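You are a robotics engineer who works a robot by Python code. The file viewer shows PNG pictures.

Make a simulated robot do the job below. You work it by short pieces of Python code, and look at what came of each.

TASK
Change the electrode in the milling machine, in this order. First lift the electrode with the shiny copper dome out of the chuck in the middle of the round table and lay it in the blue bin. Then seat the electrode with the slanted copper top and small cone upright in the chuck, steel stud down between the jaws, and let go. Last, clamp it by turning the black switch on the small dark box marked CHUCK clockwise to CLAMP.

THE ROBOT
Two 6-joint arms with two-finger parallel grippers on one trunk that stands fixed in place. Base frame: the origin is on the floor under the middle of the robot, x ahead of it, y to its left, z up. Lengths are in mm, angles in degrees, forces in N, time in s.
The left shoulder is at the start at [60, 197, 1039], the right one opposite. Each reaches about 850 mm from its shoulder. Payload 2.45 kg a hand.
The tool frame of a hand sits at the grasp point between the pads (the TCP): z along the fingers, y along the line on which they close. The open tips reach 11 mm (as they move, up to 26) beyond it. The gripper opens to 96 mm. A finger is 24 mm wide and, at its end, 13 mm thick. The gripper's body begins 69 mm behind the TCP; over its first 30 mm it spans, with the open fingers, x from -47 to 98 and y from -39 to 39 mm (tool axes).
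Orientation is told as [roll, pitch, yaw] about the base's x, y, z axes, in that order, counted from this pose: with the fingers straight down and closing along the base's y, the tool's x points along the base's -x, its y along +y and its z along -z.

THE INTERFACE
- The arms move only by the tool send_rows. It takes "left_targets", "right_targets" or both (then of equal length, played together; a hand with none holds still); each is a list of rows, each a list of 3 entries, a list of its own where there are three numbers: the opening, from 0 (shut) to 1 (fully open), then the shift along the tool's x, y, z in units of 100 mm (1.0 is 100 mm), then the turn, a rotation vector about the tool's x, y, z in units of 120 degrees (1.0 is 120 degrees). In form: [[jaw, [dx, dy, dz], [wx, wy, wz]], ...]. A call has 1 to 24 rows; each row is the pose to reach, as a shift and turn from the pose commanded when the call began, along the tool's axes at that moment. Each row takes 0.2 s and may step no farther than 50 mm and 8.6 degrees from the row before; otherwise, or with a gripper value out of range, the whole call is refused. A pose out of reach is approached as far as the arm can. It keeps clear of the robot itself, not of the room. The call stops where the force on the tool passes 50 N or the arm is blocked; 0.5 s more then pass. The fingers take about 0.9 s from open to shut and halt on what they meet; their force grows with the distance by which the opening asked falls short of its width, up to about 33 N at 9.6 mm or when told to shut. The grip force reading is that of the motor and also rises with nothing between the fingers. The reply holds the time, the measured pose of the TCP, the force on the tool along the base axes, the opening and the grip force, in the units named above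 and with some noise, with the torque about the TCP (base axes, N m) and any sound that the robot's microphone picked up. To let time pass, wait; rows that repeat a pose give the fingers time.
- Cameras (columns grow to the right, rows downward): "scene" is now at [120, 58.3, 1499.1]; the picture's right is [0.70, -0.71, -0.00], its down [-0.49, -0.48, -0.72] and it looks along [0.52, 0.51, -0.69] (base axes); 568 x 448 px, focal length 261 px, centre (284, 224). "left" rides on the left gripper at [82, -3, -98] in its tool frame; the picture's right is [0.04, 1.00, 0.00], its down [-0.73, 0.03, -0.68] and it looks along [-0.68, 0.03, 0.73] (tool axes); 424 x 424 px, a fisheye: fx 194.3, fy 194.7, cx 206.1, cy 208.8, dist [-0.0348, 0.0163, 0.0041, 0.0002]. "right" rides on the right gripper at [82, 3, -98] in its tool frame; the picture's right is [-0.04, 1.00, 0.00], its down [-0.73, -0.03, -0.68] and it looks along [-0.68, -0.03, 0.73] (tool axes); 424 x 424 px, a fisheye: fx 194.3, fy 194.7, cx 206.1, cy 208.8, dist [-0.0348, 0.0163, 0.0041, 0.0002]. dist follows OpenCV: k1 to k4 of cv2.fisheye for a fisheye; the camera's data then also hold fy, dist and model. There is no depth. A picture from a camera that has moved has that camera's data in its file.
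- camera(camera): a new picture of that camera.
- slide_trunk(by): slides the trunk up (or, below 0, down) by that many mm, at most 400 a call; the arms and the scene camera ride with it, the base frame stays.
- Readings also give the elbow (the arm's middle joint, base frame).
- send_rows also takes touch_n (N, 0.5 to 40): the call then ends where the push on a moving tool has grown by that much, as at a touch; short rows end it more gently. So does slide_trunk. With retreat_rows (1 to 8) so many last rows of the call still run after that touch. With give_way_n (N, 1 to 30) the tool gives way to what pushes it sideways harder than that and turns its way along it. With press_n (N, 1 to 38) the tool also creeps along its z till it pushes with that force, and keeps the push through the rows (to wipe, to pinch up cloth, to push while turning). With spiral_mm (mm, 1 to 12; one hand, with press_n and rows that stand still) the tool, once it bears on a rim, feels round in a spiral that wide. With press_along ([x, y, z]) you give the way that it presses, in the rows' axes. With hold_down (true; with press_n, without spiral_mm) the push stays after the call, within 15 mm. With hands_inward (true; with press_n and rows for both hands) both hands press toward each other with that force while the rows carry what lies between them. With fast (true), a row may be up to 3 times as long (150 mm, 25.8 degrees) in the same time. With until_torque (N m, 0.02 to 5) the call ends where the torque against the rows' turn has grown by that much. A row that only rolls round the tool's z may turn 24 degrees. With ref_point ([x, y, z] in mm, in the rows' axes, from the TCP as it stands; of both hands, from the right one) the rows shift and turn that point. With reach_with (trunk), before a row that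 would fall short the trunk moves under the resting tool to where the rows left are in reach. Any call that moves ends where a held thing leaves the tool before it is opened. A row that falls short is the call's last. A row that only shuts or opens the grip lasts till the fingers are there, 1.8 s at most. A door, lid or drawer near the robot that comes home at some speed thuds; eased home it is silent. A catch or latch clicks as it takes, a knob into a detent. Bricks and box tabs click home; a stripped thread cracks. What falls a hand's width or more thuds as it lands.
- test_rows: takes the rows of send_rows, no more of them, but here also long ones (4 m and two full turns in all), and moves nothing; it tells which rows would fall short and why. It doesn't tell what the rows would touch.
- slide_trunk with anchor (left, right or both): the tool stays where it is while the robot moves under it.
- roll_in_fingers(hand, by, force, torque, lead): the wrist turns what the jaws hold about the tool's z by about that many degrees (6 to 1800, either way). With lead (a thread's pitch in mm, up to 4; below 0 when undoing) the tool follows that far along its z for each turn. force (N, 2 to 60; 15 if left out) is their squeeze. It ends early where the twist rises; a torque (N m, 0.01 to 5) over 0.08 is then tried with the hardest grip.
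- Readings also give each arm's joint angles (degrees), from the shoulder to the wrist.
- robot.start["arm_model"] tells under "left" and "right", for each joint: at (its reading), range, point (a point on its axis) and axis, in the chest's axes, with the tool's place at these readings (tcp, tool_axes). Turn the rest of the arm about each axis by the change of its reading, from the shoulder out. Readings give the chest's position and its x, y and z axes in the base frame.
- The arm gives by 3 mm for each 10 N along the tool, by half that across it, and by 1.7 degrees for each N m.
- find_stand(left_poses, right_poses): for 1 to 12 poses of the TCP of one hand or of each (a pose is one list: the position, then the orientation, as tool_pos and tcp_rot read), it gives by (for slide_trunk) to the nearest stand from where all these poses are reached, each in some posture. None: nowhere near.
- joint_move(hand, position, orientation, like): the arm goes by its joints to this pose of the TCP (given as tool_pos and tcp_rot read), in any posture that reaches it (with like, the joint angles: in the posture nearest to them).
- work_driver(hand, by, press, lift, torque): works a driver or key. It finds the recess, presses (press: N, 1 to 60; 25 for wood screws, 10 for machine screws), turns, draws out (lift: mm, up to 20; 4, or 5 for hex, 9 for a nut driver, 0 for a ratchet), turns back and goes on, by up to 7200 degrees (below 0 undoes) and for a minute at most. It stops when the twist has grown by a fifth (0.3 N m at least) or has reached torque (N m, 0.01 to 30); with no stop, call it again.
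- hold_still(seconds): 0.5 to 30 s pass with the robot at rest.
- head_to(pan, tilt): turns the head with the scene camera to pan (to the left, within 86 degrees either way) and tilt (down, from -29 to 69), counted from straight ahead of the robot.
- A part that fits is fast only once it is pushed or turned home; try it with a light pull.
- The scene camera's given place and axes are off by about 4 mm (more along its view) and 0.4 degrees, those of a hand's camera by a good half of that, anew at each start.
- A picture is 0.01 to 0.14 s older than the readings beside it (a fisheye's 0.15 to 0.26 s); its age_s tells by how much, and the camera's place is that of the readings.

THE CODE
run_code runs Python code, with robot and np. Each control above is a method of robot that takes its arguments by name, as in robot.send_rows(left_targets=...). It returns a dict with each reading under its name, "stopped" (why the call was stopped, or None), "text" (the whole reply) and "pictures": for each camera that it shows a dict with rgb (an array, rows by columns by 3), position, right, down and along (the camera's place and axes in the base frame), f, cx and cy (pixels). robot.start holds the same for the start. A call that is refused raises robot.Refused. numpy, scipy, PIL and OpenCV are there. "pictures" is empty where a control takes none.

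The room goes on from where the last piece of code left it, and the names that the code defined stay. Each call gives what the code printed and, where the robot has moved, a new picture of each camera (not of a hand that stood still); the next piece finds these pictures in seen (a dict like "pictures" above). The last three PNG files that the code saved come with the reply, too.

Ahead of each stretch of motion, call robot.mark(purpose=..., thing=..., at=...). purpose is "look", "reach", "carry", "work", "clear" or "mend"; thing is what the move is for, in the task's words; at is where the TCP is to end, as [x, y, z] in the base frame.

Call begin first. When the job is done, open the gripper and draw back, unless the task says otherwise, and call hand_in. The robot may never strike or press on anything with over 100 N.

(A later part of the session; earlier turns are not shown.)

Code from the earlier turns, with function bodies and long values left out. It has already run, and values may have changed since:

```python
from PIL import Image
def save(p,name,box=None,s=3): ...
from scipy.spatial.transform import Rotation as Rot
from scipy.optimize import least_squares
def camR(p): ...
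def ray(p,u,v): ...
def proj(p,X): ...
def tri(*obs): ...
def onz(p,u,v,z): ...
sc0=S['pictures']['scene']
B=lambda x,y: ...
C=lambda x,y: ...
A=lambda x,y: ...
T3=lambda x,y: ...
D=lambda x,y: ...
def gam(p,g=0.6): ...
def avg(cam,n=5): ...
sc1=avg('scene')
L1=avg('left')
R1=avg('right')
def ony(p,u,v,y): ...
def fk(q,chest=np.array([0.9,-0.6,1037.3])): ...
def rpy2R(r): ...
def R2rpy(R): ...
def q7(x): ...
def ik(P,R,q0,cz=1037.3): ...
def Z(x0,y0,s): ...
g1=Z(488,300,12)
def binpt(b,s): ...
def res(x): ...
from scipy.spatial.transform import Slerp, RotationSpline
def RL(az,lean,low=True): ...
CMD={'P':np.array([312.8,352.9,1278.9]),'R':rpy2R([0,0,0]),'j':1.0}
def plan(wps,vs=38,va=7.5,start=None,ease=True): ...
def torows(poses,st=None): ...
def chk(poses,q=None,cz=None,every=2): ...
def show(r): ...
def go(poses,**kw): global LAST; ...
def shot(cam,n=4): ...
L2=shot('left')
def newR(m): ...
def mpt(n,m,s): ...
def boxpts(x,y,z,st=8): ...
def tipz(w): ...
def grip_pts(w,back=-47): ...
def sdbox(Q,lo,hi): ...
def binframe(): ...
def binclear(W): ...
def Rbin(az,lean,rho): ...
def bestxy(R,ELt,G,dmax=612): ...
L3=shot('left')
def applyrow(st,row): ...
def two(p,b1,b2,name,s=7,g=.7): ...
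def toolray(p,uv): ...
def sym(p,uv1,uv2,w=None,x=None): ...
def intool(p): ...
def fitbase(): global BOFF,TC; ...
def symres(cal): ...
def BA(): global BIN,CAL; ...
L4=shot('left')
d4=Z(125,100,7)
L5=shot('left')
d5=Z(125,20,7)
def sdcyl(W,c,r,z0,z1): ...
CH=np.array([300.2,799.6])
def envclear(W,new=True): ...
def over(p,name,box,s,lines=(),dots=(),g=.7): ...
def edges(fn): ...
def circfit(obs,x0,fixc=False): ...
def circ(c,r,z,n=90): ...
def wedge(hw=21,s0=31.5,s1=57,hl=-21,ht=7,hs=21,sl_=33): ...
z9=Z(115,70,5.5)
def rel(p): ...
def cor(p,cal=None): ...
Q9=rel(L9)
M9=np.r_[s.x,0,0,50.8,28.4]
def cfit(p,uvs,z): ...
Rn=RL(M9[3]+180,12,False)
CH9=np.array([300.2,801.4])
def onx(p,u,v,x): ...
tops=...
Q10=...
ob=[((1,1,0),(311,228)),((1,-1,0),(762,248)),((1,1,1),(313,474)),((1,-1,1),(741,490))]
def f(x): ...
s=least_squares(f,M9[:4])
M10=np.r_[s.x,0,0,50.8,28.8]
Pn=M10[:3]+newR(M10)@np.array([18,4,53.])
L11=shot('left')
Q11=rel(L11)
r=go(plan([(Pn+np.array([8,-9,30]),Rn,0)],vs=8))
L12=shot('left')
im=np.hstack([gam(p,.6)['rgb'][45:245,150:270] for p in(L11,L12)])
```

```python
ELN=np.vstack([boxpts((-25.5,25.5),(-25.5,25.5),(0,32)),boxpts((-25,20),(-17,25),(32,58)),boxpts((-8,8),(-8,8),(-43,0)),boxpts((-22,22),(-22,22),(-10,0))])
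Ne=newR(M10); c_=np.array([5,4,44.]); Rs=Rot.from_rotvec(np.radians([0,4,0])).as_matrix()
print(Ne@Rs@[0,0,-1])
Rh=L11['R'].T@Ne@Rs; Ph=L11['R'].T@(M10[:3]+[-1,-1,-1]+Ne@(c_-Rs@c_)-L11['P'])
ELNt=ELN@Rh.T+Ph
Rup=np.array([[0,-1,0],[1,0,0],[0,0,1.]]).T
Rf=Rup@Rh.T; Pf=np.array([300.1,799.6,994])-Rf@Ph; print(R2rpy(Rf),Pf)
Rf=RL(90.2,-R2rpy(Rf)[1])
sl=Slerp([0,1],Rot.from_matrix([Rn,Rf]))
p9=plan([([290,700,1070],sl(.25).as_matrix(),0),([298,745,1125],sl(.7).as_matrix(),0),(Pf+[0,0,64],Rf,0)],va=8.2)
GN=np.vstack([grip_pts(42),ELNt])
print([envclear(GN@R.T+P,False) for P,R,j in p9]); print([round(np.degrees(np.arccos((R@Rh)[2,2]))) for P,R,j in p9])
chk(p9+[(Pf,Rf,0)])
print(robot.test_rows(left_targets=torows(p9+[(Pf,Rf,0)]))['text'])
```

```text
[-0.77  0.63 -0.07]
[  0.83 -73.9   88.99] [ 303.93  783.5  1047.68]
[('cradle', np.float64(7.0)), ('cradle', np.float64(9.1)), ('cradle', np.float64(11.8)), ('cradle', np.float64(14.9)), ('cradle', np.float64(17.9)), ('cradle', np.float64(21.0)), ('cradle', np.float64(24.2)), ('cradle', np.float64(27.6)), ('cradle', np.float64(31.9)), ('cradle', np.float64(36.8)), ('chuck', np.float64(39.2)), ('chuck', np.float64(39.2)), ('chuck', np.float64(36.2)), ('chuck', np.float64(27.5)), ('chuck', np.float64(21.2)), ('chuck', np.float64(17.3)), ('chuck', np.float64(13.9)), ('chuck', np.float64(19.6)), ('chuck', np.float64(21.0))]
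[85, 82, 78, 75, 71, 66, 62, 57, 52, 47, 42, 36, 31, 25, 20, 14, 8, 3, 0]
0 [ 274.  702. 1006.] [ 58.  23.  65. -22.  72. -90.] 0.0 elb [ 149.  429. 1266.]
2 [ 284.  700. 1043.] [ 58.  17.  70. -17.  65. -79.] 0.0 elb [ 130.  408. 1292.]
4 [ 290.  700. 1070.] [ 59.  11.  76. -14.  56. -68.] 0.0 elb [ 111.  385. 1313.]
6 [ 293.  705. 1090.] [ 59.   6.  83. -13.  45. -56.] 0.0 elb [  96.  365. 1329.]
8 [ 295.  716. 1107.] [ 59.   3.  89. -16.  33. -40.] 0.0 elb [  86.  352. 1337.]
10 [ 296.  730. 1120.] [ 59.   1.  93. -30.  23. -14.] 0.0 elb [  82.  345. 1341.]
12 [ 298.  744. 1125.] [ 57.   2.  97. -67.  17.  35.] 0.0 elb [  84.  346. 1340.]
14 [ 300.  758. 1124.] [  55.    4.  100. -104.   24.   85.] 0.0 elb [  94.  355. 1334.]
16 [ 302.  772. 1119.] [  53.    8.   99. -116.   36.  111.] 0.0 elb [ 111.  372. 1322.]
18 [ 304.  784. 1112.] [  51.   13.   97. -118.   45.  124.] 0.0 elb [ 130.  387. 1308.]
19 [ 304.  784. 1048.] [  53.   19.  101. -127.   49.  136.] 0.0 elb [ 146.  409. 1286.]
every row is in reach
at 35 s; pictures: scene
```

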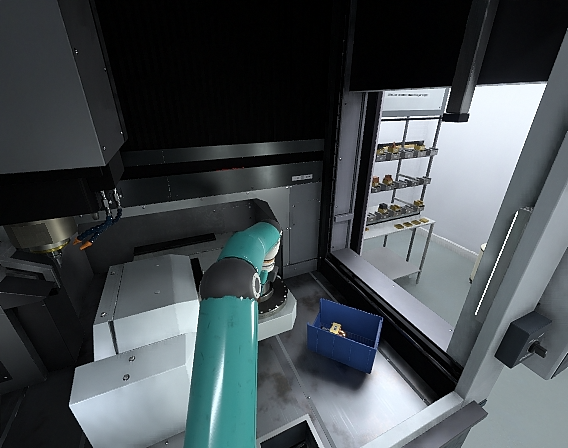

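```python
def Ry(a): return Rot.from_euler('y',a,degrees=True).as_matrix()
def Rz(a): return Rot.from_euler('z',a,degrees=True).as_matrix()
def Rx(a): return Rot.from_euler('x',a,degrees=True).as_matrix()
for a in(10,16):
    p9=plan([([292,700,1070],Ry(a*.5)@sl(.25).as_matrix(),0),([302,748,1132],Rz(a*.6)@Ry(a*.8)@sl(.68).as_matrix(),0),(Pf+[0,0,68],Rf,0)],va=8.2)
    print([envclear(GN@R.T+P,False)[1].item() for P,R,j in p9]); print([round(np.degrees(np.arccos((R@Rh)[2,2]))) for P,R,j in p9])
    chk(p9)
```

```text
[7.2, 9.7, 12.7, 15.4, 17.5, 20.9, 25.9, 31.7, 37.2, 41.8, 45.9, 49.3, 48.4, 39.0, 30.8, 24.7, 19.5, 22.1, 25.0]
[85, 83, 80, 77, 74, 71, 67, 63, 59, 54, 49, 44, 37, 31, 24, 17, 10, 3, 0]
0 [ 274.  701. 1007.] [ 57.  24.  65. -23.  72. -89.] 0.0 elb [ 150.  429. 1266.]
2 [ 286.  700. 1047.] [ 57.  17.  69. -20.  67. -76.] 0.0 elb [ 134.  408. 1291.]
4 [ 293.  700. 1075.] [ 56.  12.  75. -21.  58. -61.] 0.0 elb [ 118.  386. 1311.]
6 [ 296.  707. 1097.] [ 55.   8.  80. -26.  50. -43.] 0.0 elb [ 106.  369. 1325.]
8 [ 299.  721. 1116.] [ 53.   5.  84. -35.  42. -22.] 0.0 elb [ 100.  360. 1331.]
10 [ 301.  737. 1129.] [ 52.   5.  87. -50.  37.   5.] 0.0 elb [  99.  357. 1333.]
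12 [ 302.  751. 1132.] [ 52.   5.  91. -69.  33.  37.] 0.0 elb [ 101.  358. 1332.]
14 [ 303.  763. 1130.] [ 52.   7.  94. -91.  33.  72.] 0.0 elb [ 106.  363. 1328.]
16 [ 304.  775. 1124.] [  51.    9.   96. -109.   38.  104.] 0.0 elb [ 116.  374. 1320.]
18 [ 304.  784. 1116.] [  51.   13.   96. -117.   45.  123.] 0.0 elb [ 129.  386. 1309.]
[7.1, 9.5, 12.1, 14.3, 16.3, 20.3, 24.7, 29.6, 34.6, 39.2, 42.7, 45.7, 49.0, 49.3, 40.7, 31.7, 24.6, 19.2, 22.1, 25.0]
[85, 84, 82, 80, 77, 75, 72, 69, 65, 61, 56, 51, 45, 39, 32, 25, 18, 10, 3, 0]
0 [ 274.  701. 1007.] [ 57.  24.  65. -23.  72. -89.] 0.0 elb [ 150.  429. 1266.]
2 [ 286.  700. 1048.] [ 56.  18.  68. -22.  68. -75.] 0.0 elb [ 138.  409. 1289.]
4 [ 293.  700. 1075.] [ 54.  13.  73. -24.  61. -59.] 0.0 elb [ 124.  389. 1308.]
6 [ 296.  707. 1096.] [ 53.   9.  77. -31.  55. -41.] 0.0 elb [ 115.  374. 1320.]
8 [ 299.  719. 1114.] [ 51.   8.  80. -41.  50. -20.] 0.0 elb [ 111.  367. 1325.]
10 [ 301.  734. 1127.] [ 49.   7.  83. -52.  46.   3.] 0.0 elb [ 111.  364. 1327.]
12 [ 302.  748. 1132.] [ 49.   8.  86. -66.  42.  29.] 0.0 elb [ 112.  365. 1326.]
14 [ 303.  759. 1131.] [ 50.   8.  90. -81.  39.  57.] 0.0 elb [ 113.  366. 1325.]
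16 [ 304.  770. 1127.] [ 50.   9.  94. -99.  38.  87.] 0.0 elb [ 116.  371. 1322.]
18 [ 304.  781. 1119.] [  51.   12.   96. -114.   43.  116.] 0.0 elb [ 125.  382. 1313.]
19 [ 304.  784. 1116.] [  51.   13.   96. -117.   45.  123.] 0.0 elb [ 129.  386. 1309.]
at 35 s; pictures: none, as the robot has not moved
```

```python
a=10
p9=plan([([292,700,1070],Ry(a*.5)@sl(.25).as_matrix(),0),([302,748,1132],Rz(a*.6)@Ry(a*.8)@sl(.68).as_matrix(),0),(Pf+[0,0,64],Rf,0)],va=8.2)
robot.mark(purpose="carry",thing="electrode with the slanted copper top and small cone",at=Pf.tolist())
r=go(p9)
L13=shot('left',6);sc13=shot('scene')
save(gam(L13,.6),'a.png',(140,40,290,200),8)
save(gam(L13,.6),'b.png',None,2.5)
```

```text
{'stopped': None, 't': 39.8, 'left_tool_pos': [303.5, 784.2, 1112.6], 'left_tcp_rot': [1.8, -73.9, 88.6], 'left_wrist_force': [0.4, -0.6, -10.9], 'left_wrist_torque': [-0.2, -0.03, 0.0], 'left_gripper_width': 42.2, 'left_finger_force': 32.2, 'left_joint angles': [51.2, 12.7, 0.0, 96.9, -117.2, 45.1, 122.5], 'left_elbow': [127.1, 384.9, 1307.8], 'chest position': [0.6, 1.4, 1037.8]}
  > left joints allow a turn about the tool's z of: [290.0, -50.0]
err [-0.43  0.7   0.92] [0.01 0.5  0.13]
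at 40 s; pictures: scene, left, a.png, b.png
```

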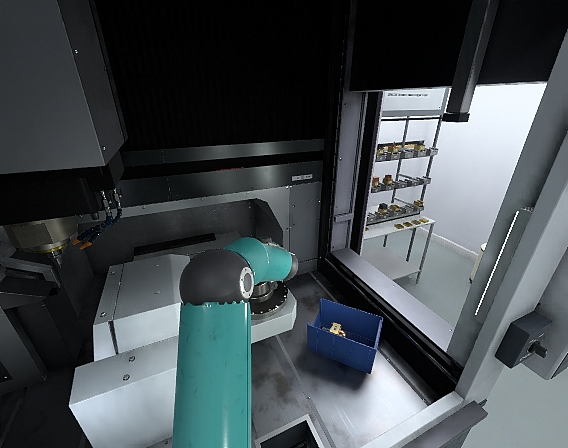

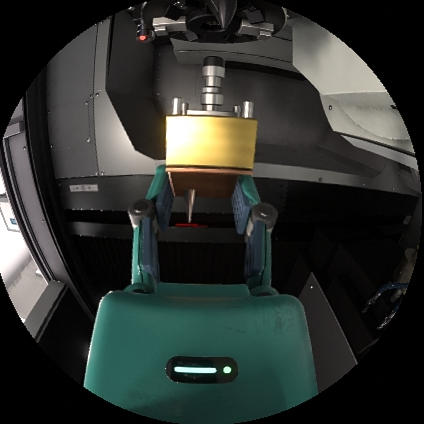

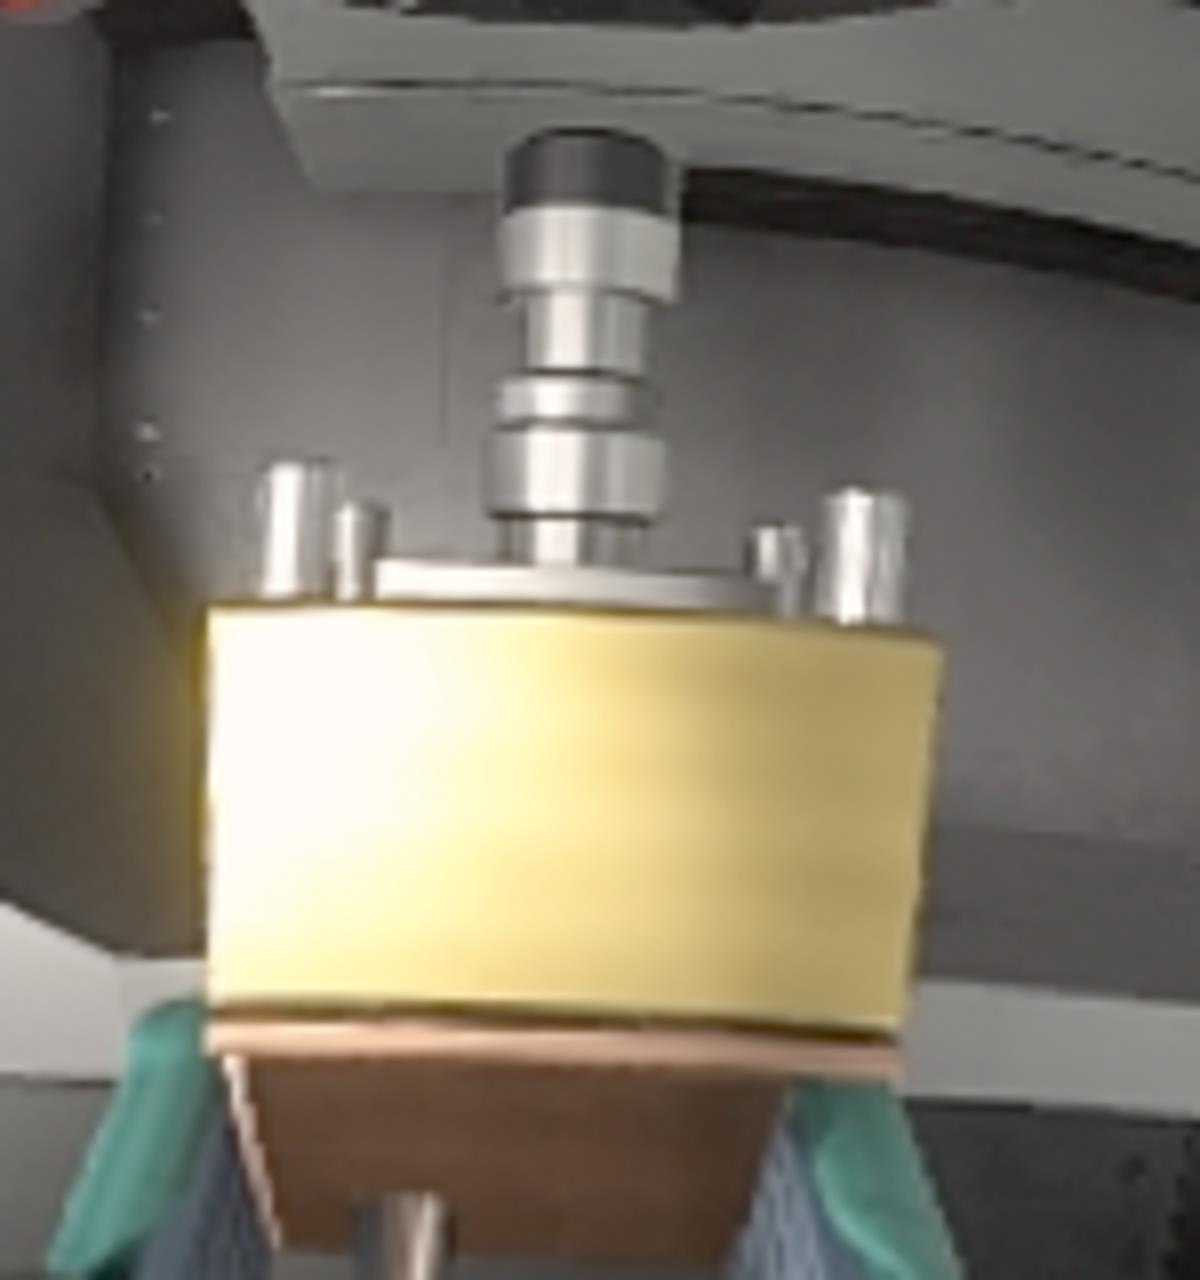

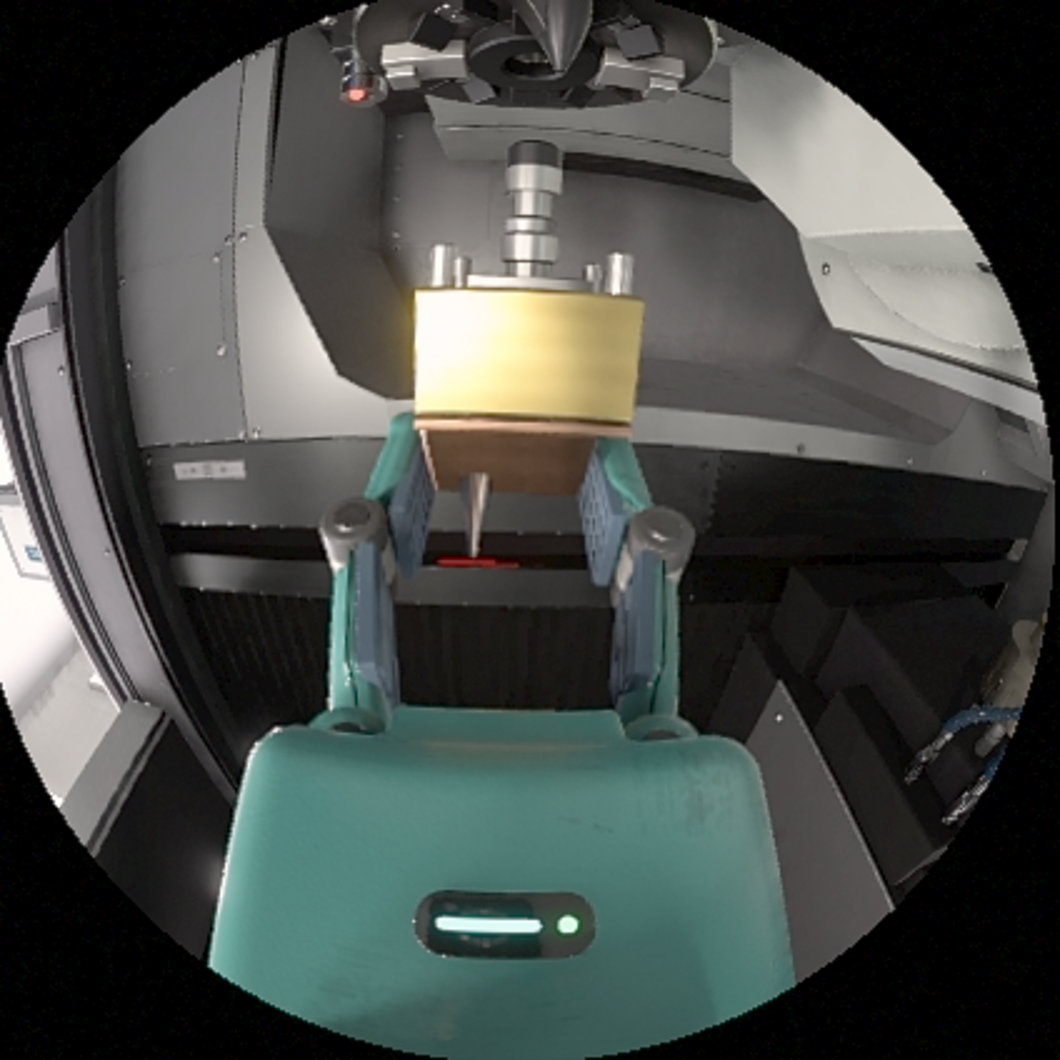

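```python
z13=Z(140,40,8);Q13=rel(L13);Q5=rel(L5)
f5=[d4(*u) for u in[(243,441),(873,459),(240,790),(848,812),(319,314),(806,328),(376,343),(738,355),(503,30),(651,36),(561,360)]]
f13=[z13(*u) for u in[(208,607),(943,645),(210,1000),(908,1020),(299,463),(867,492),(360,503),(777,526),(505,158),(672,168),(573,514)]]
def hm(g):
    W,H,fo,fl,sl_,sr,sb=g
    return np.array([(W,W,0),(W,-W,0),(W,W,H),(W,-W,H),(fo,fo,-fl),(fo,-fo,-fl),(-fo,fo,-fl),(-fo,-fo,-fl),(0,sr,-sl_),(0,-sr,-sl_),(7.3,0,-sb)])
def pose(x): return x[:3],Rot.from_rotvec(np.radians(x[3:6])).as_matrix()@Rup
def f(x):
    g=np.r_[25.4,x[12:]];o=[]
    for k,(p,ff) in enumerate(((Q5,f5),(Q13,f13))):
        P,R=pose(x[6*k:6*k+6]);o.append((proj(p,hm(g)@R.T+P)-ff).ravel())
    return np.concatenate(o)
s=least_squares(f,np.r_[300,800,1064,0,0,0,300,800,1058,0,0,0,28.4,19,10,42,7.3,8]);print(s.x[:6],s.x[6:12],s.x[12:],np.abs(s.fun).max(),s.fun.std())
print(np.sqrt(np.diag(np.linalg.inv(s.jac.T@s.jac)))[:12]*.3)
G=np.r_[25.4,s.x[12:]];X5=s.x[:6];X13=s.x[6:12]
print('dome seated',X5[:3]-(L5['P']-L4['P']), np.degrees(Rot.from_matrix(L5['R']@L4['R'].T).as_rotvec()))
dots=np.vstack([circ(CH,9,988,30),circ(CH,18.5,988,50)])
over(Q13,'a.png',(135,0,295,70),8,(),dots,.5);over(Q5,'b.png',(130,25,290,95),8,(),dots,.5)
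over(Q9,'c.png',(280,95,360,175),12,(),dots,.5)
```

```text
[ 300.22  800.77 1063.76   -0.4     0.08    0.05] [ 299.4   801.9  1057.59    0.04    0.53    0.54] [28.66 20.22 10.79 41.63  7.11  7.99] 0.7248744954205506 0.31001977124130775
[0.08 0.32 0.14 0.26 0.12 0.26 0.08 0.33 0.14 0.26 0.12 0.25]
dome seated [299.62 799.97 993.56] [-0.1  -0.15  0.04]
at 40 s; pictures: a.png, b.png, c.png
```

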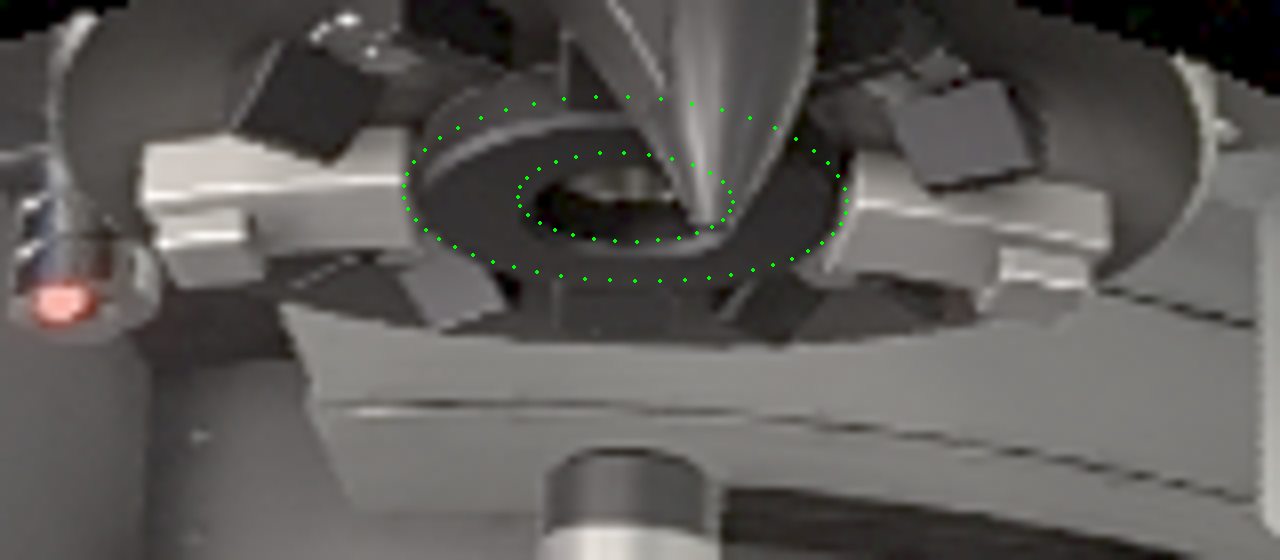

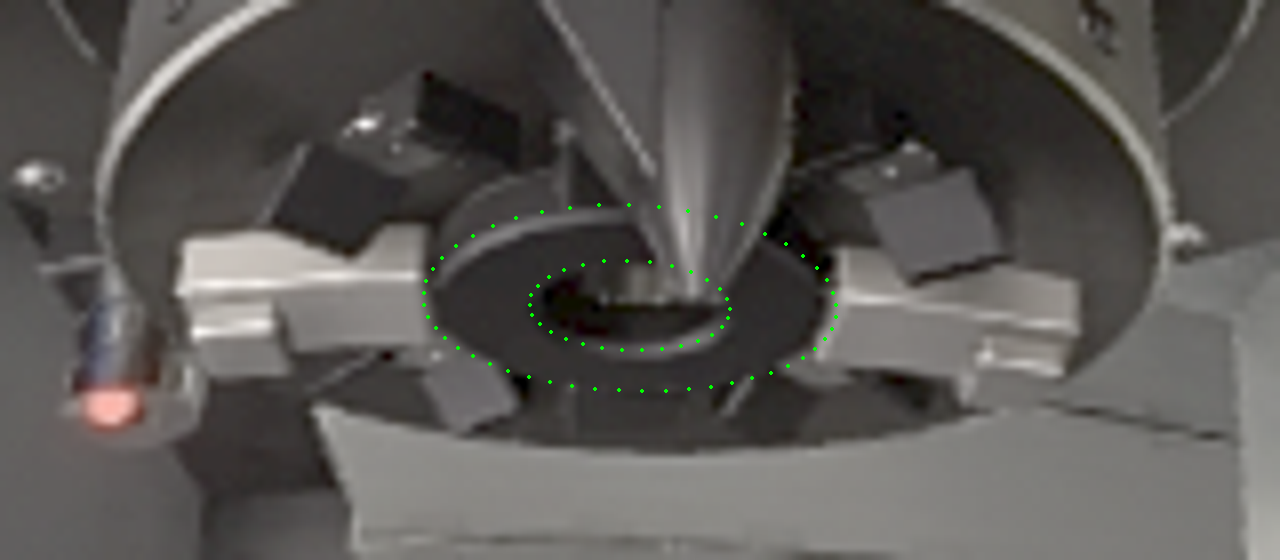

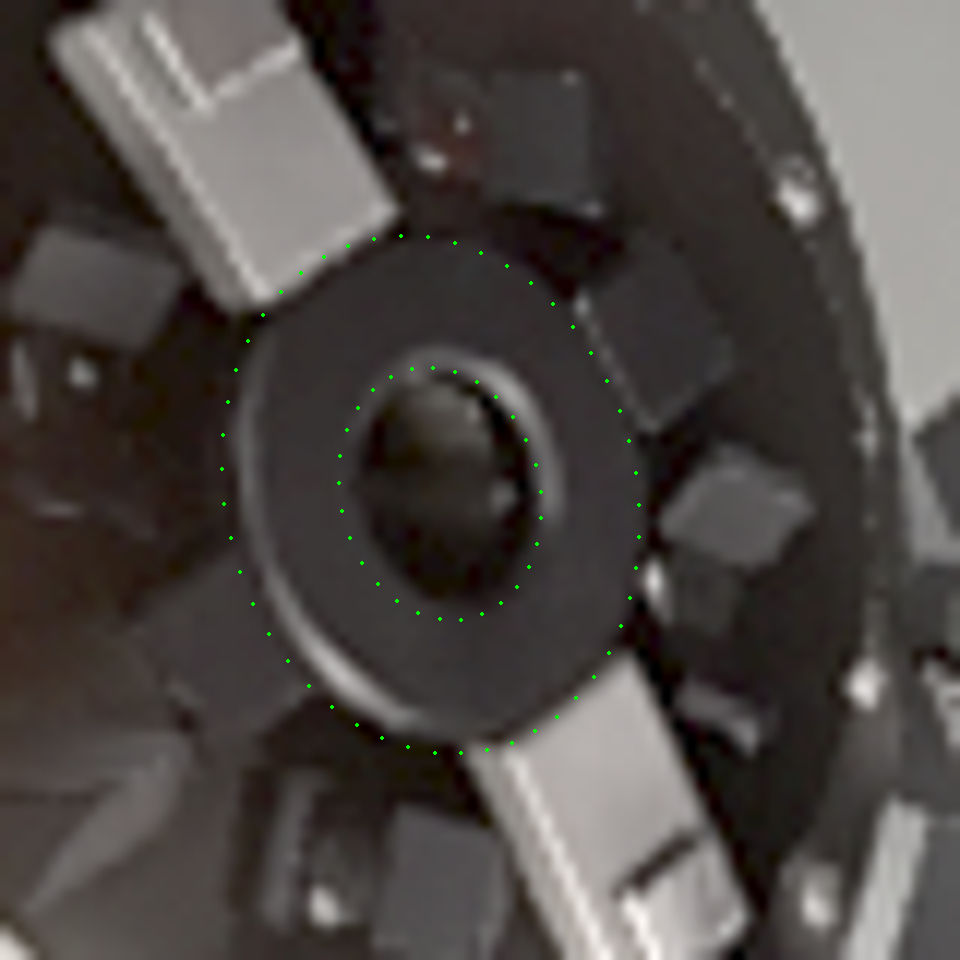

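```python
dR=Rot.from_rotvec(np.radians([-.25,-.35,-.4])).as_matrix()
off=dR@(L13['P']-X13[:3]); bias=(L13['P']-CMD['P'])
Ri=dR@CMD['R']; print(off,bias)
tcp=lambda z,xy=(299.8,800.0): np.r_[xy,z]+off-bias*.7
print(tcp(993.6))
robot.mark(purpose="carry",thing="electrode with the slanted copper top and small cone",at=tcp(993.6).tolist())
r=go(plan([(tcp(1035),Ri,0)],vs=7))
L14=shot('left',6);Q14=rel(L14)
Rh=L13['R'].T@pose(X13)[1];Ph=L13['R'].T@(X13[:3]-L13['P'])
def elpose(p): 
    P=p['P']+p['R']@Ph;R=p['R']@Rh; print('base',P,'tip',P+R@[0,0,-41.6],'rot',np.degrees(Rot.from_matrix(R@Rup.T).as_rotvec())); return P,R
P,R=elpose(L14); tip=P+R@[0,0,-41.6]
over(Q14,'a.png',(135,0,295,130),8,(),np.vstack([circ(tip,9.5,989,30),circ(tip,18.5,988.5,50),hm(G)@R.T+P]),.5)
```

```text
[  3.64 -17.49  55.11] [-0.43  0.7   0.92]
[ 303.75  782.03 1048.06]
{'stopped': None, 't': 41.1, 'left_tool_pos': [302.5, 782.8, 1090.1], 'left_tcp_rot': [-0.3, -73.5, 90.2], 'left_wrist_force': [-0.1, 0.6, -11.3], 'left_wrist_torque': [-0.18, -0.03, 0.01], 'left_gripper_width': 42.2, 'left_finger_force': 32.6, 'left_joint angles': [52.2, 14.0, 0.0, 99.0, -120.8, 45.3, 127.7], 'left_elbow': [127.9, 392.4, 1304.7], 'chest position': [0.6, 1.4, 1037.8]}
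  > left joints allow a turn about the tool's z of: [300.0, -40.0]
err [-1.25  0.77  0.64] [-0.15  0.27  0.11]
base [ 299.09  800.14 1034.93] tip [299.13 799.87 993.33] rot [-0.37 -0.05  0.12]
at 41 s; pictures: scene, left, a.png
```

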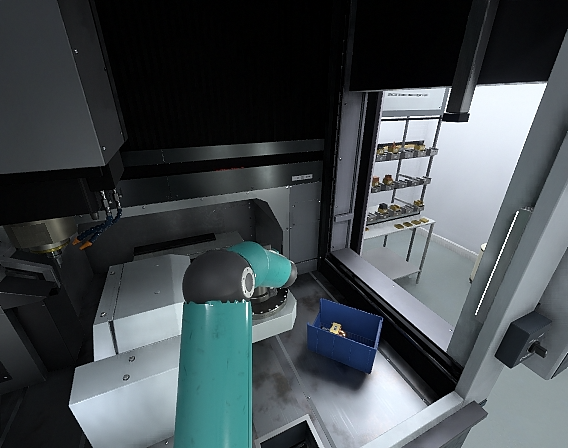

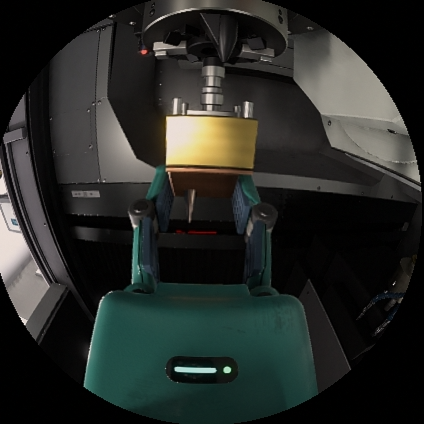

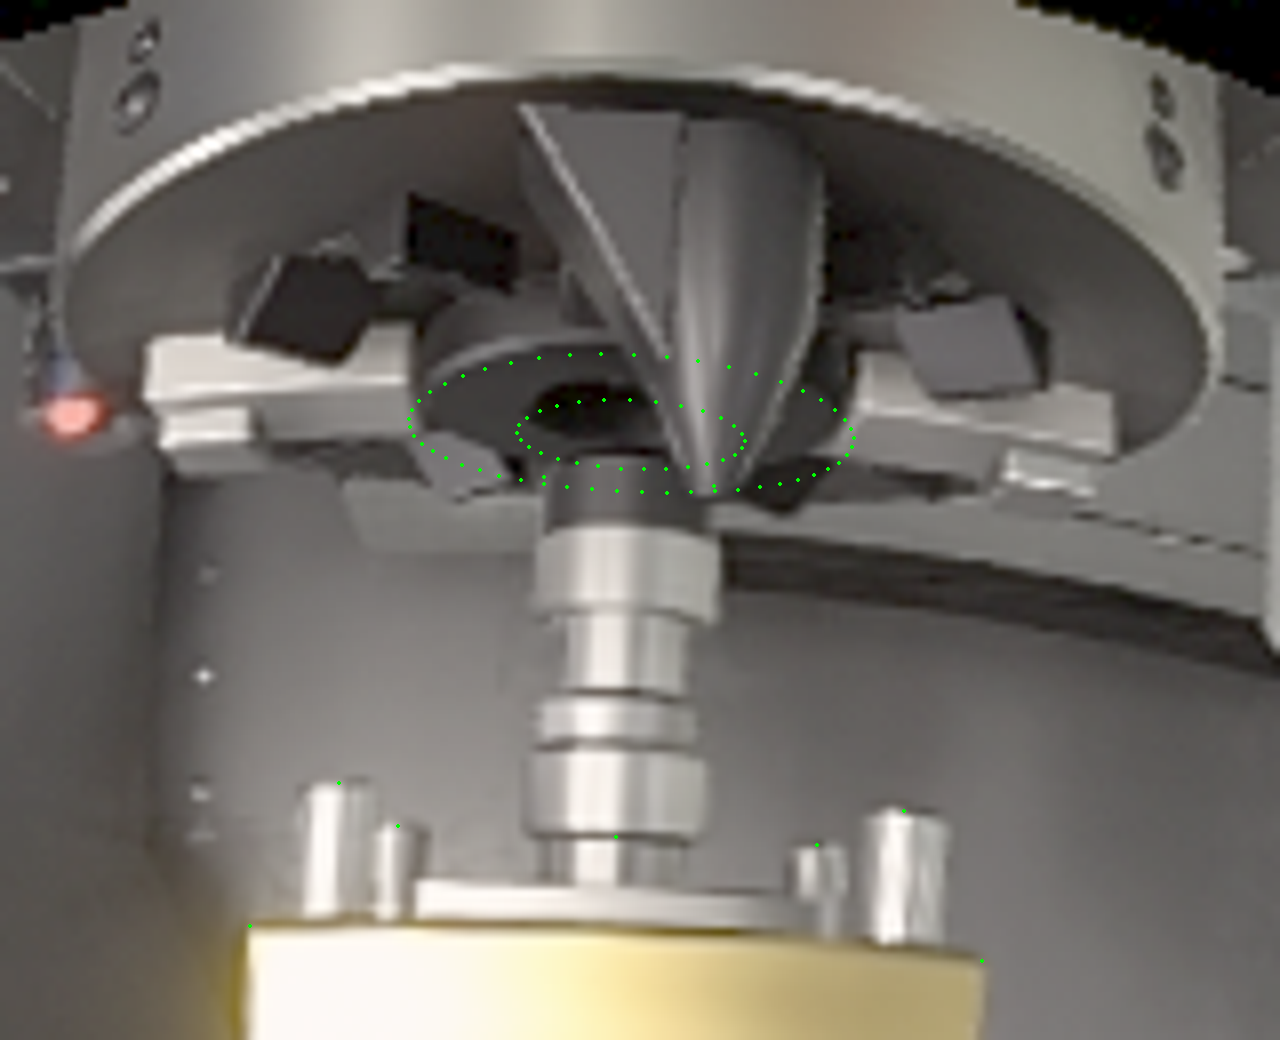

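```python
y5=Z(130,25,8);y13=Z(135,0,8);Q4=rel(L4);Q3=rel(L3)
F={'jl':{'5':y5(178,298),'13':y13(140,213),'14':y13(145,400),'4':d4(135,398)},'jr':{'5':y5(1080,330),'13':y13(1111,246),'14':y13(1118,448),'4':d4(972,424)},
'jlb':{'5':y5(184,240),'13':y13(144,145),'14':y13(148,337),'4':d4(133,332)},'jrb':{'5':y5(1076,277),'13':y13(1106,190),'14':y13(1114,391),'4':d4(975,363)},
'h1':{'5':d5(197,30),'14':y13(136,101),'4':d4(97,202)},'h2':{'5':d5(995,55),'14':y13(1165,156),'4':d4(1016,230)},
'red':{'5':y5(111,406),'13':y13(63,301),'14':y13(73,414)},'spk':{'5':y5(697,298),'13':y13(708,228),'14':y13(712,495),'4':d4(602,676)},
'fin':{'5':d5(490,8),'14':y13(519,103),'4':d4(428,287)}}
QQ={'5':Q5,'13':Q13,'14':Q14,'4':Q4};ks=list(QQ);fn=list(F)
def mv(p,x):
    q=dict(p);R=Rot.from_rotvec(np.radians(x[3:])).as_matrix();q['position']=p['P']+x[:3]+R@(p['position']-p['P']);q['P']=p['P']+x[:3];q['R']=R@p['R']
    for k in('right','down','along'):q[k]=R@p[k]
    return q
def f(x):
    o=[(x[:24].reshape(4,6)/[.7,.7,.7,.25,.25,.25]).ravel()];qq={k:mv(QQ[k],x[6*i:6*i+6]) for i,k in enumerate(ks)}
    for i,n in enumerate(fn):
        for k,uv in F[n].items(): o.append((proj(qq[k],x[24+3*i:27+3*i])[0]-uv)/.35)
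    return np.concatenate(o)
s=least_squares(f,np.r_[np.zeros(24),np.concatenate([tri(*[(QQ[k],*uv) for k,uv in F[n].items()])[0] for n in fn])],loss='soft_l1')
print(s.x[:24].reshape(4,6),dict(zip(fn,s.x[24:].reshape(-1,3))),s.fun.std())
qq={k:mv(QQ[k],s.x[6*i:6*i+6]) for i,k in enumerate(ks)}
Rd=L5['R'].T@pose(X5)[1];Pd=L5['R'].T@(X5[:3]-L5['P'])
print('dome seated',qq['4']['P']+qq['4']['R']@Pd,np.degrees(Rot.from_matrix(qq['4']['R']@Rd@Rup.T).as_rotvec()))
elpose(qq['14']);
```

```text
[[-0.18  0.06  0.09 -0.07  0.07  0.11]
 [-0.19 -0.36 -1.12  0.04  0.   -0.2 ]
 [ 0.55  0.1   2.31 -0.03 -0.13 -0.02]
 [-0.07  0.16 -0.17  0.02  0.04  0.08]] {'jl': array([339.71, 793.43, 989.27]), 'jr': array([260.44, 791.81, 989.2 ]), 'jlb': array([339.66, 792.47, 983.04]), 'jrb': array([260.69, 791.73, 983.41]), 'h1': array([334.61, 765.83, 974.98]), 'h2': array([266.5 , 764.21, 975.08]), 'red': array([377.48, 888.62, 952.12]), 'spk': array([ 296.1 ,  760.86, 1009.29]), 'fin': array([308.55, 756.07, 983.16])} 0.5162924675557639
dome seated [299.46 800.18 993.41] [-0.28  0.27  0.09]
base [ 299.77  800.2  1037.22] tip [299.9  799.91 995.62] rot [-0.4  -0.19  0.1 ]
at 41 s; pictures: none, as the robot has not moved
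```

```python
P_a=CMD['P'].copy(); P_b=tcp(987.5)
pi=[(P_a+(P_b-P_a)*min(1,d/47.5),Ri,0) for d in(3,7,11,15,20,25,30,34,37,39.5,41.5,43,44.5,46,47.5)]
r=go(pi,touch_n=10)
L15=shot('left',6);Q15=rel(L15)
P,R=elpose(L15)
over(Q15,'a.png',(125,40,305,210),7,(),np.vstack([hm(G)@R.T+P,s.x[24:].reshape(-1,3)]),.6)
```

```text
{'stopped': "stopped in row 15 (left hand): the force on the tool changed by as much as was asked; the commanded pose now lies on the row's line, as far along as the tool got", 't': 44.7, 'left_tool_pos': [302.8, 783.4, 1048.5], 'left_tcp_rot': [-0.8, -73.4, 90.6], 'left_wrist_force': [0.1, 1.5, -5.2], 'left_wrist_torque': [-0.15, 0.04, 0.07], 'left_gripper_width': 42.2, 'left_finger_force': 32.9, 'left_joint angles': [53.3, 18.1, 0.0, 101.2, -127.0, 48.2, 136.0], 'left_elbow': [139.7, 406.9, 1290.0], 'chest position': [0.3, 1.0, 1037.7]}
  > left joints allow a turn about the tool's z of: [310.0, -30.0]
  > stopped in row 15 (left hand): the force on the tool changed by as much as was asked; the commanded pose now lies on the row's line, as far along as the tool got
err [0. 0. 0.] [0. 0. 0.]
base [299.55 800.64 993.29] tip [299.69 800.3  951.69] rot [-0.47 -0.2   0.04]
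at 45 s; pictures: scene, left, a.png
```

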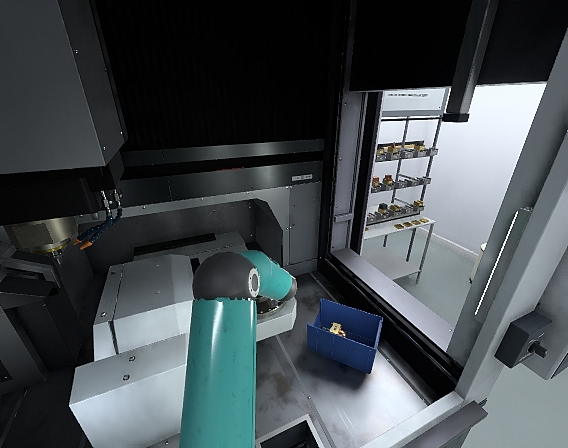

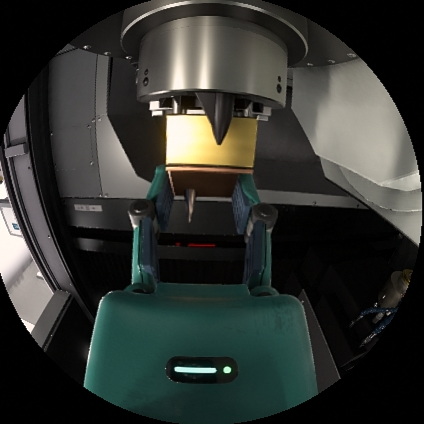

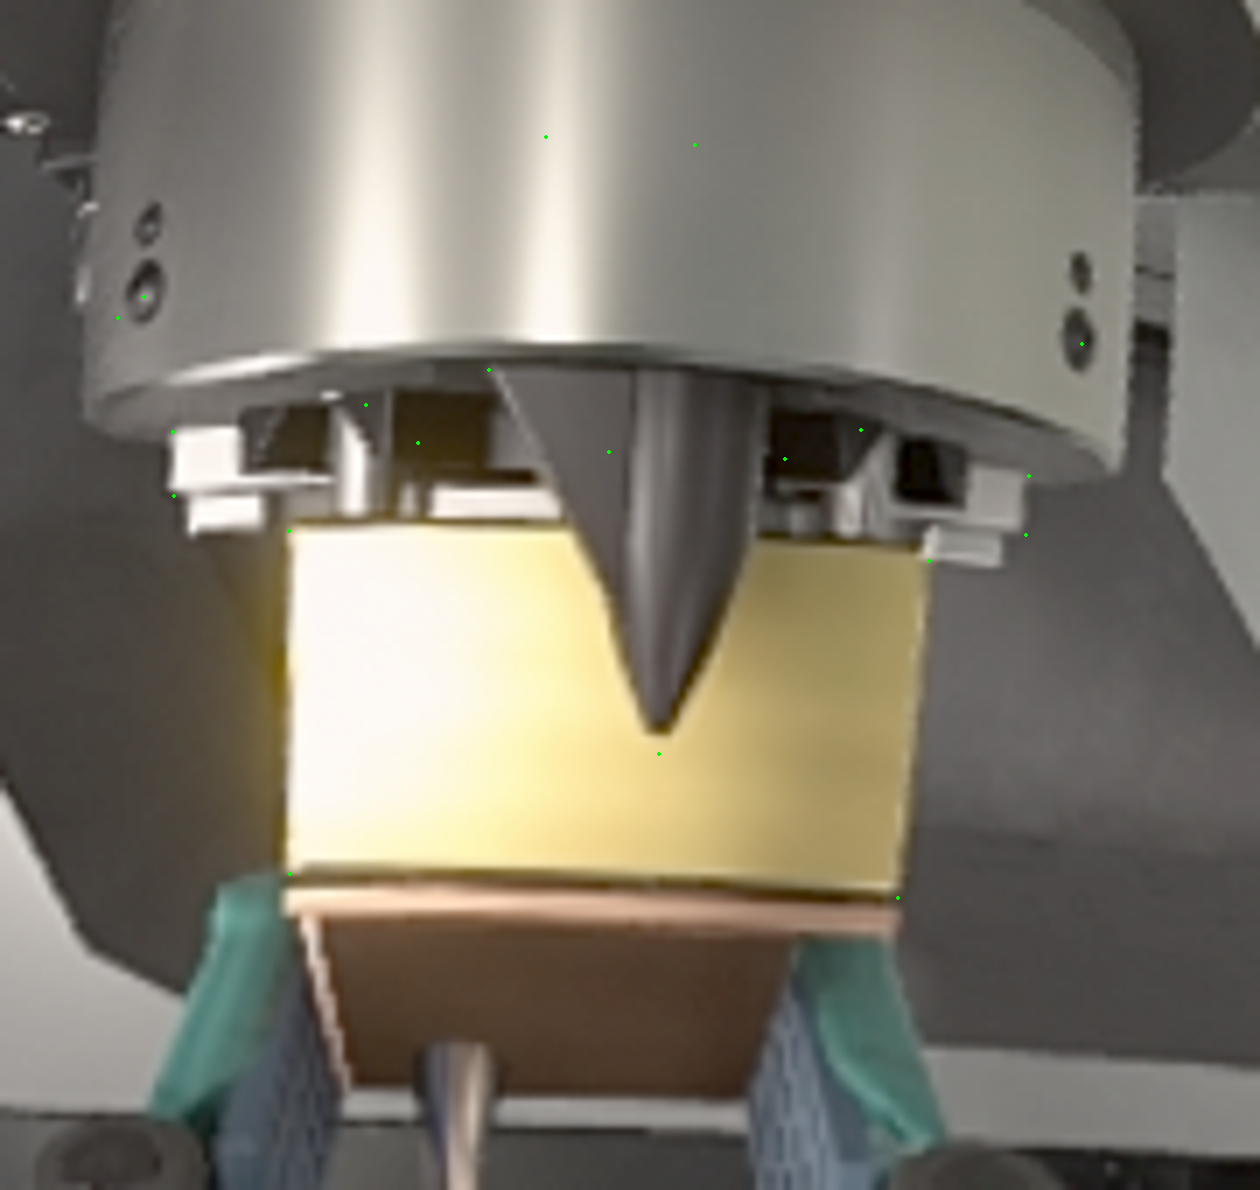

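```python
CMD.update(P=tcp(992.9),R=Ri)
FP=dict(zip(fn,s.x[24:].reshape(-1,3)))
save(gam(L1,.55),'a.png',(150,220,220,290),15)
save(gam(R1,.55),'b.png',(245,220,315,290),15)
sc15=shot('scene',10)
save(gam(sc15,.55),'c.png',(505,322,560,377),19)
```

```text
at 45 s; pictures: a.png, b.png, c.png
```

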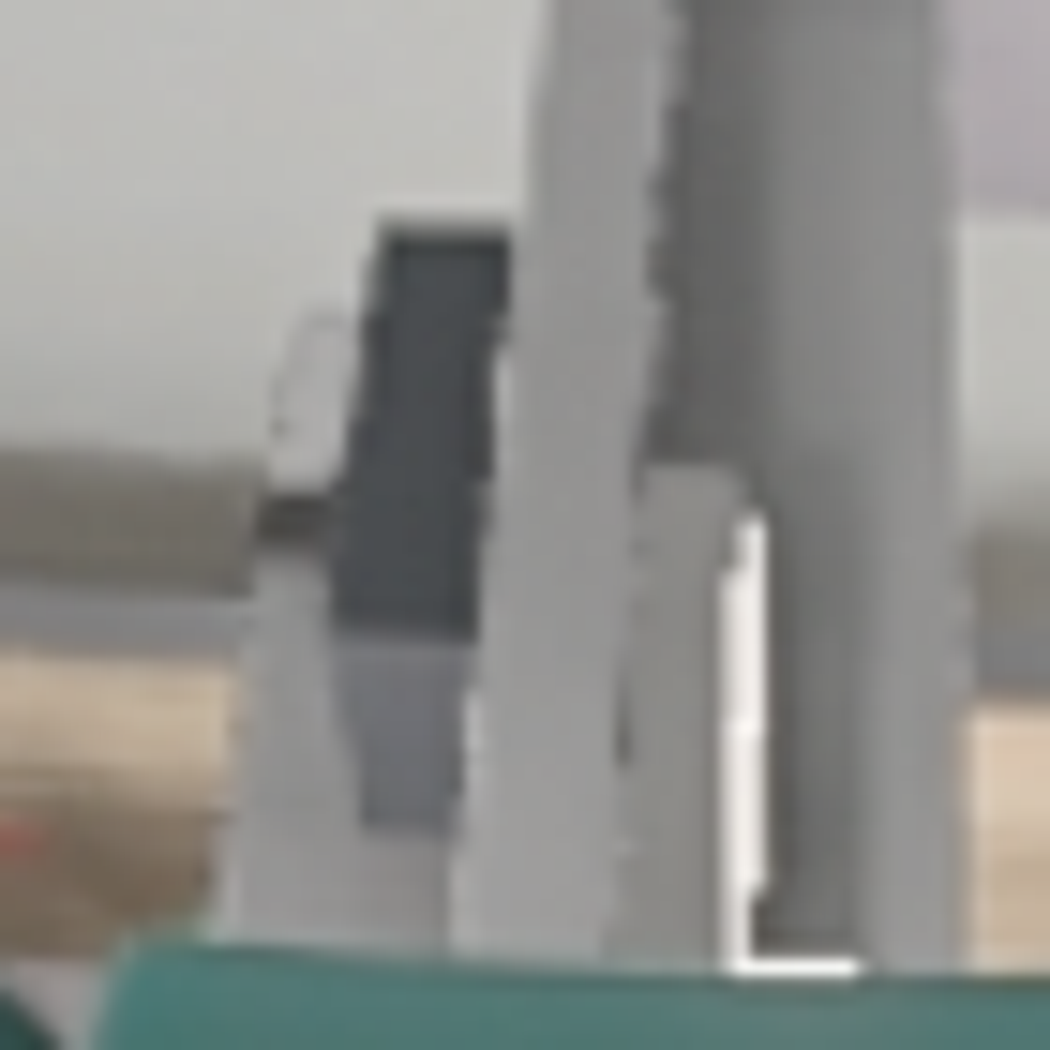

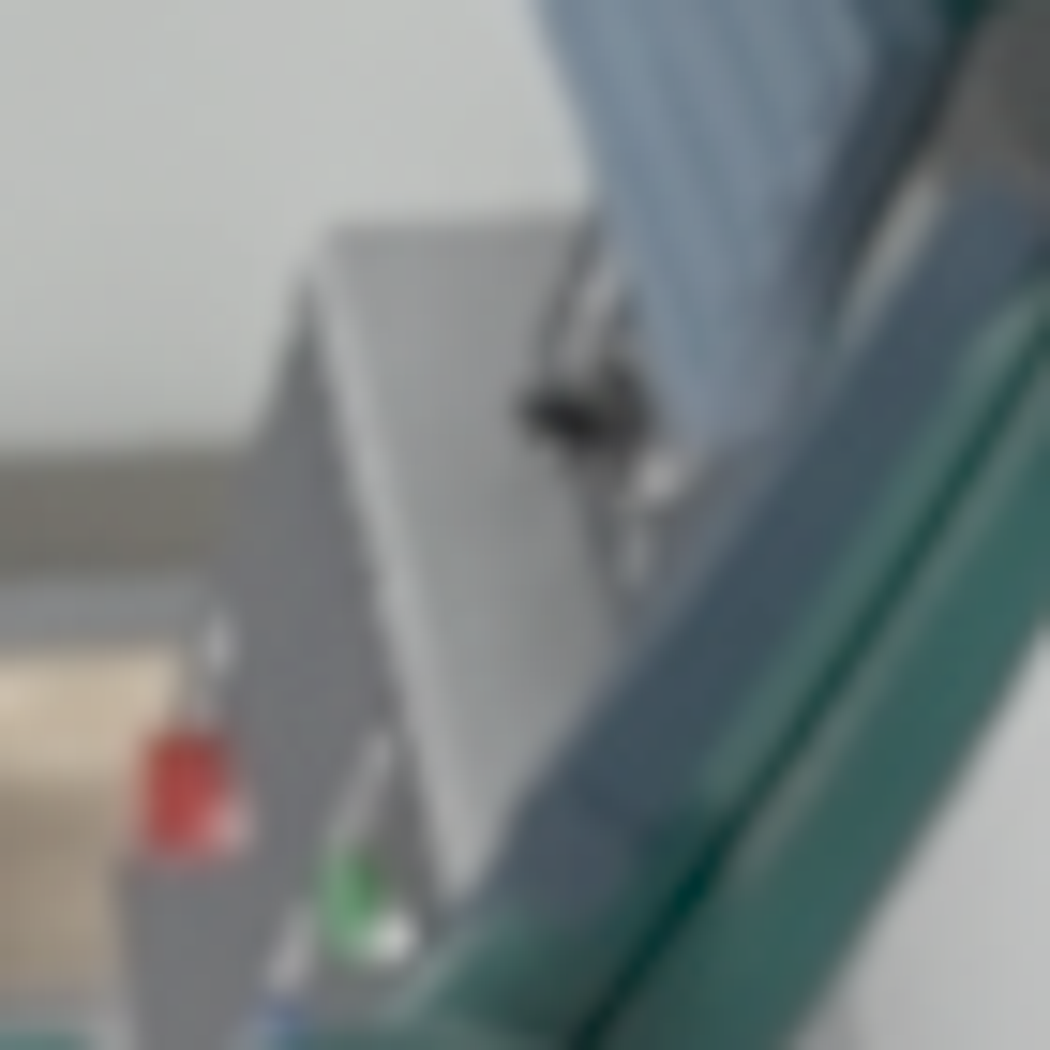

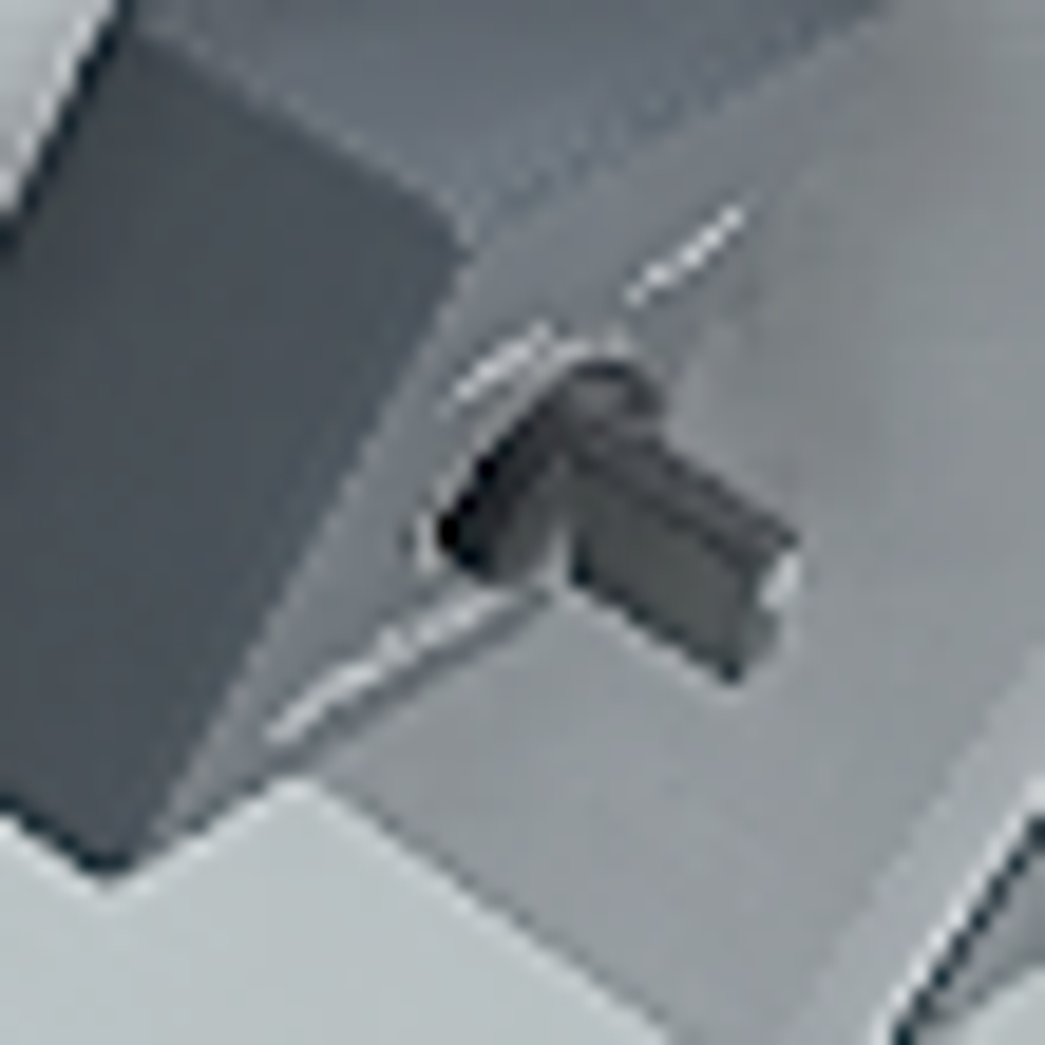

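```python
w1=Z(150,220,15);w2=Z(245,220,15);w3=Z(505,322,19)
# corners: (x side 0 near/1 far, y 0 front/1 back, z 0/1)
bo=[((0,0,1),sc1,g1(495,408)),((0,0,0),sc1,g1(272,824)),((0,1,1),sc1,g1(272,266)),((0,1,0),sc1,g1(68,668)),((1,0,1),sc1,g1(772,248)),((1,1,1),sc1,g1(550,118)),
((0,0,1),sc0,D(364,400)),((0,0,0),sc0,D(260,702)),((0,1,1),sc0,D(246,350)),((0,1,0),sc0,D(156,648)),((1,0,1),sc0,D(527,258)),((1,1,1),sc0,D(412,218)),
((0,0,1),L1,w1(322,637)),((0,0,0),L1,w1(380,225)),((1,0,1),L1,w1(362,832)),((0,1,1),L1,w1(475,640)),((0,1,0),L1,w1(515,228))]
ko=[(sc15,w3(768,612)),(sc0,D(470,522)),(L1,w1(255,522)),(R1,w2(530,420))]
def f(x):
    o=[proj(cor(p),[x[s[0]],x[2+s[1]],x[4+s[2]]])[0]-uv for s,p,uv in bo]+[proj(cor(p),[(x[0]+x[1])/2,x[6],x[7]])[0]-uv for p,uv in ko]
    return np.concatenate(o)
s=least_squares(f,[770,860,260,295,940,1050,230,990],loss='soft_l1');print(s.x,s.fun);BX=s.x
print('knob end',tri(*[(cor(p),*uv) for p,uv in ko]))
print('pendant corner',tri((cor(sc0),*D(488,718)),(cor(L1),*w1(300,318)),(cor(R1),*w2(325,228))))
for n,uv in[('a',(800,540)),('b',(755,570)),('c',(735,688)),('d',(780,650))]: print(n,ony(cor(sc15),*w3(*uv),BX[6]))
for n,uv in[('lab1',(500,362)),('lab2',(688,255)),('disc',(535,465))]: print(n,ony(cor(sc15),*w3(*uv),BX[2]))
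```

```text
[ 768.06  865.6   258.58  295.43  937.38 1052.72  231.39  993.78] [-0.18  0.15 -0.38  0.04 -0.09  0.44  0.36  0.77  0.38 -0.01  0.28  0.55
  0.18  0.04 -0.2  -0.2   0.13 -0.26 -0.27 -0.27 -0.5   0.35 -0.49 -0.3
 -0.22  0.09 -0.38  0.17  0.06  0.75  0.9   0.5   0.81  0.39  0.04  0.34
  0.04  0.52  0.08  0.5   1.04  0.25]
knob end (array([820.62, 231.34, 990.82]), [1.4, 2.4, 1.8, 2.1])
pendant corner (array([894.55, 219.02, 869.66]), [1.7, 0.5, 1.3])
a [ 810.85  231.39 1010.44]
b [ 801.39  231.39 1010.08]
c [819.95 231.39 979.83]
d [828.01 231.39 982.41]
lab1 [ 800.46  258.58 1016.28]
lab2 [ 842.68  258.58 1015.21]
disc [831.39 258.58 983.19]
at 45 s; pictures: none, as the robot has not moved
```

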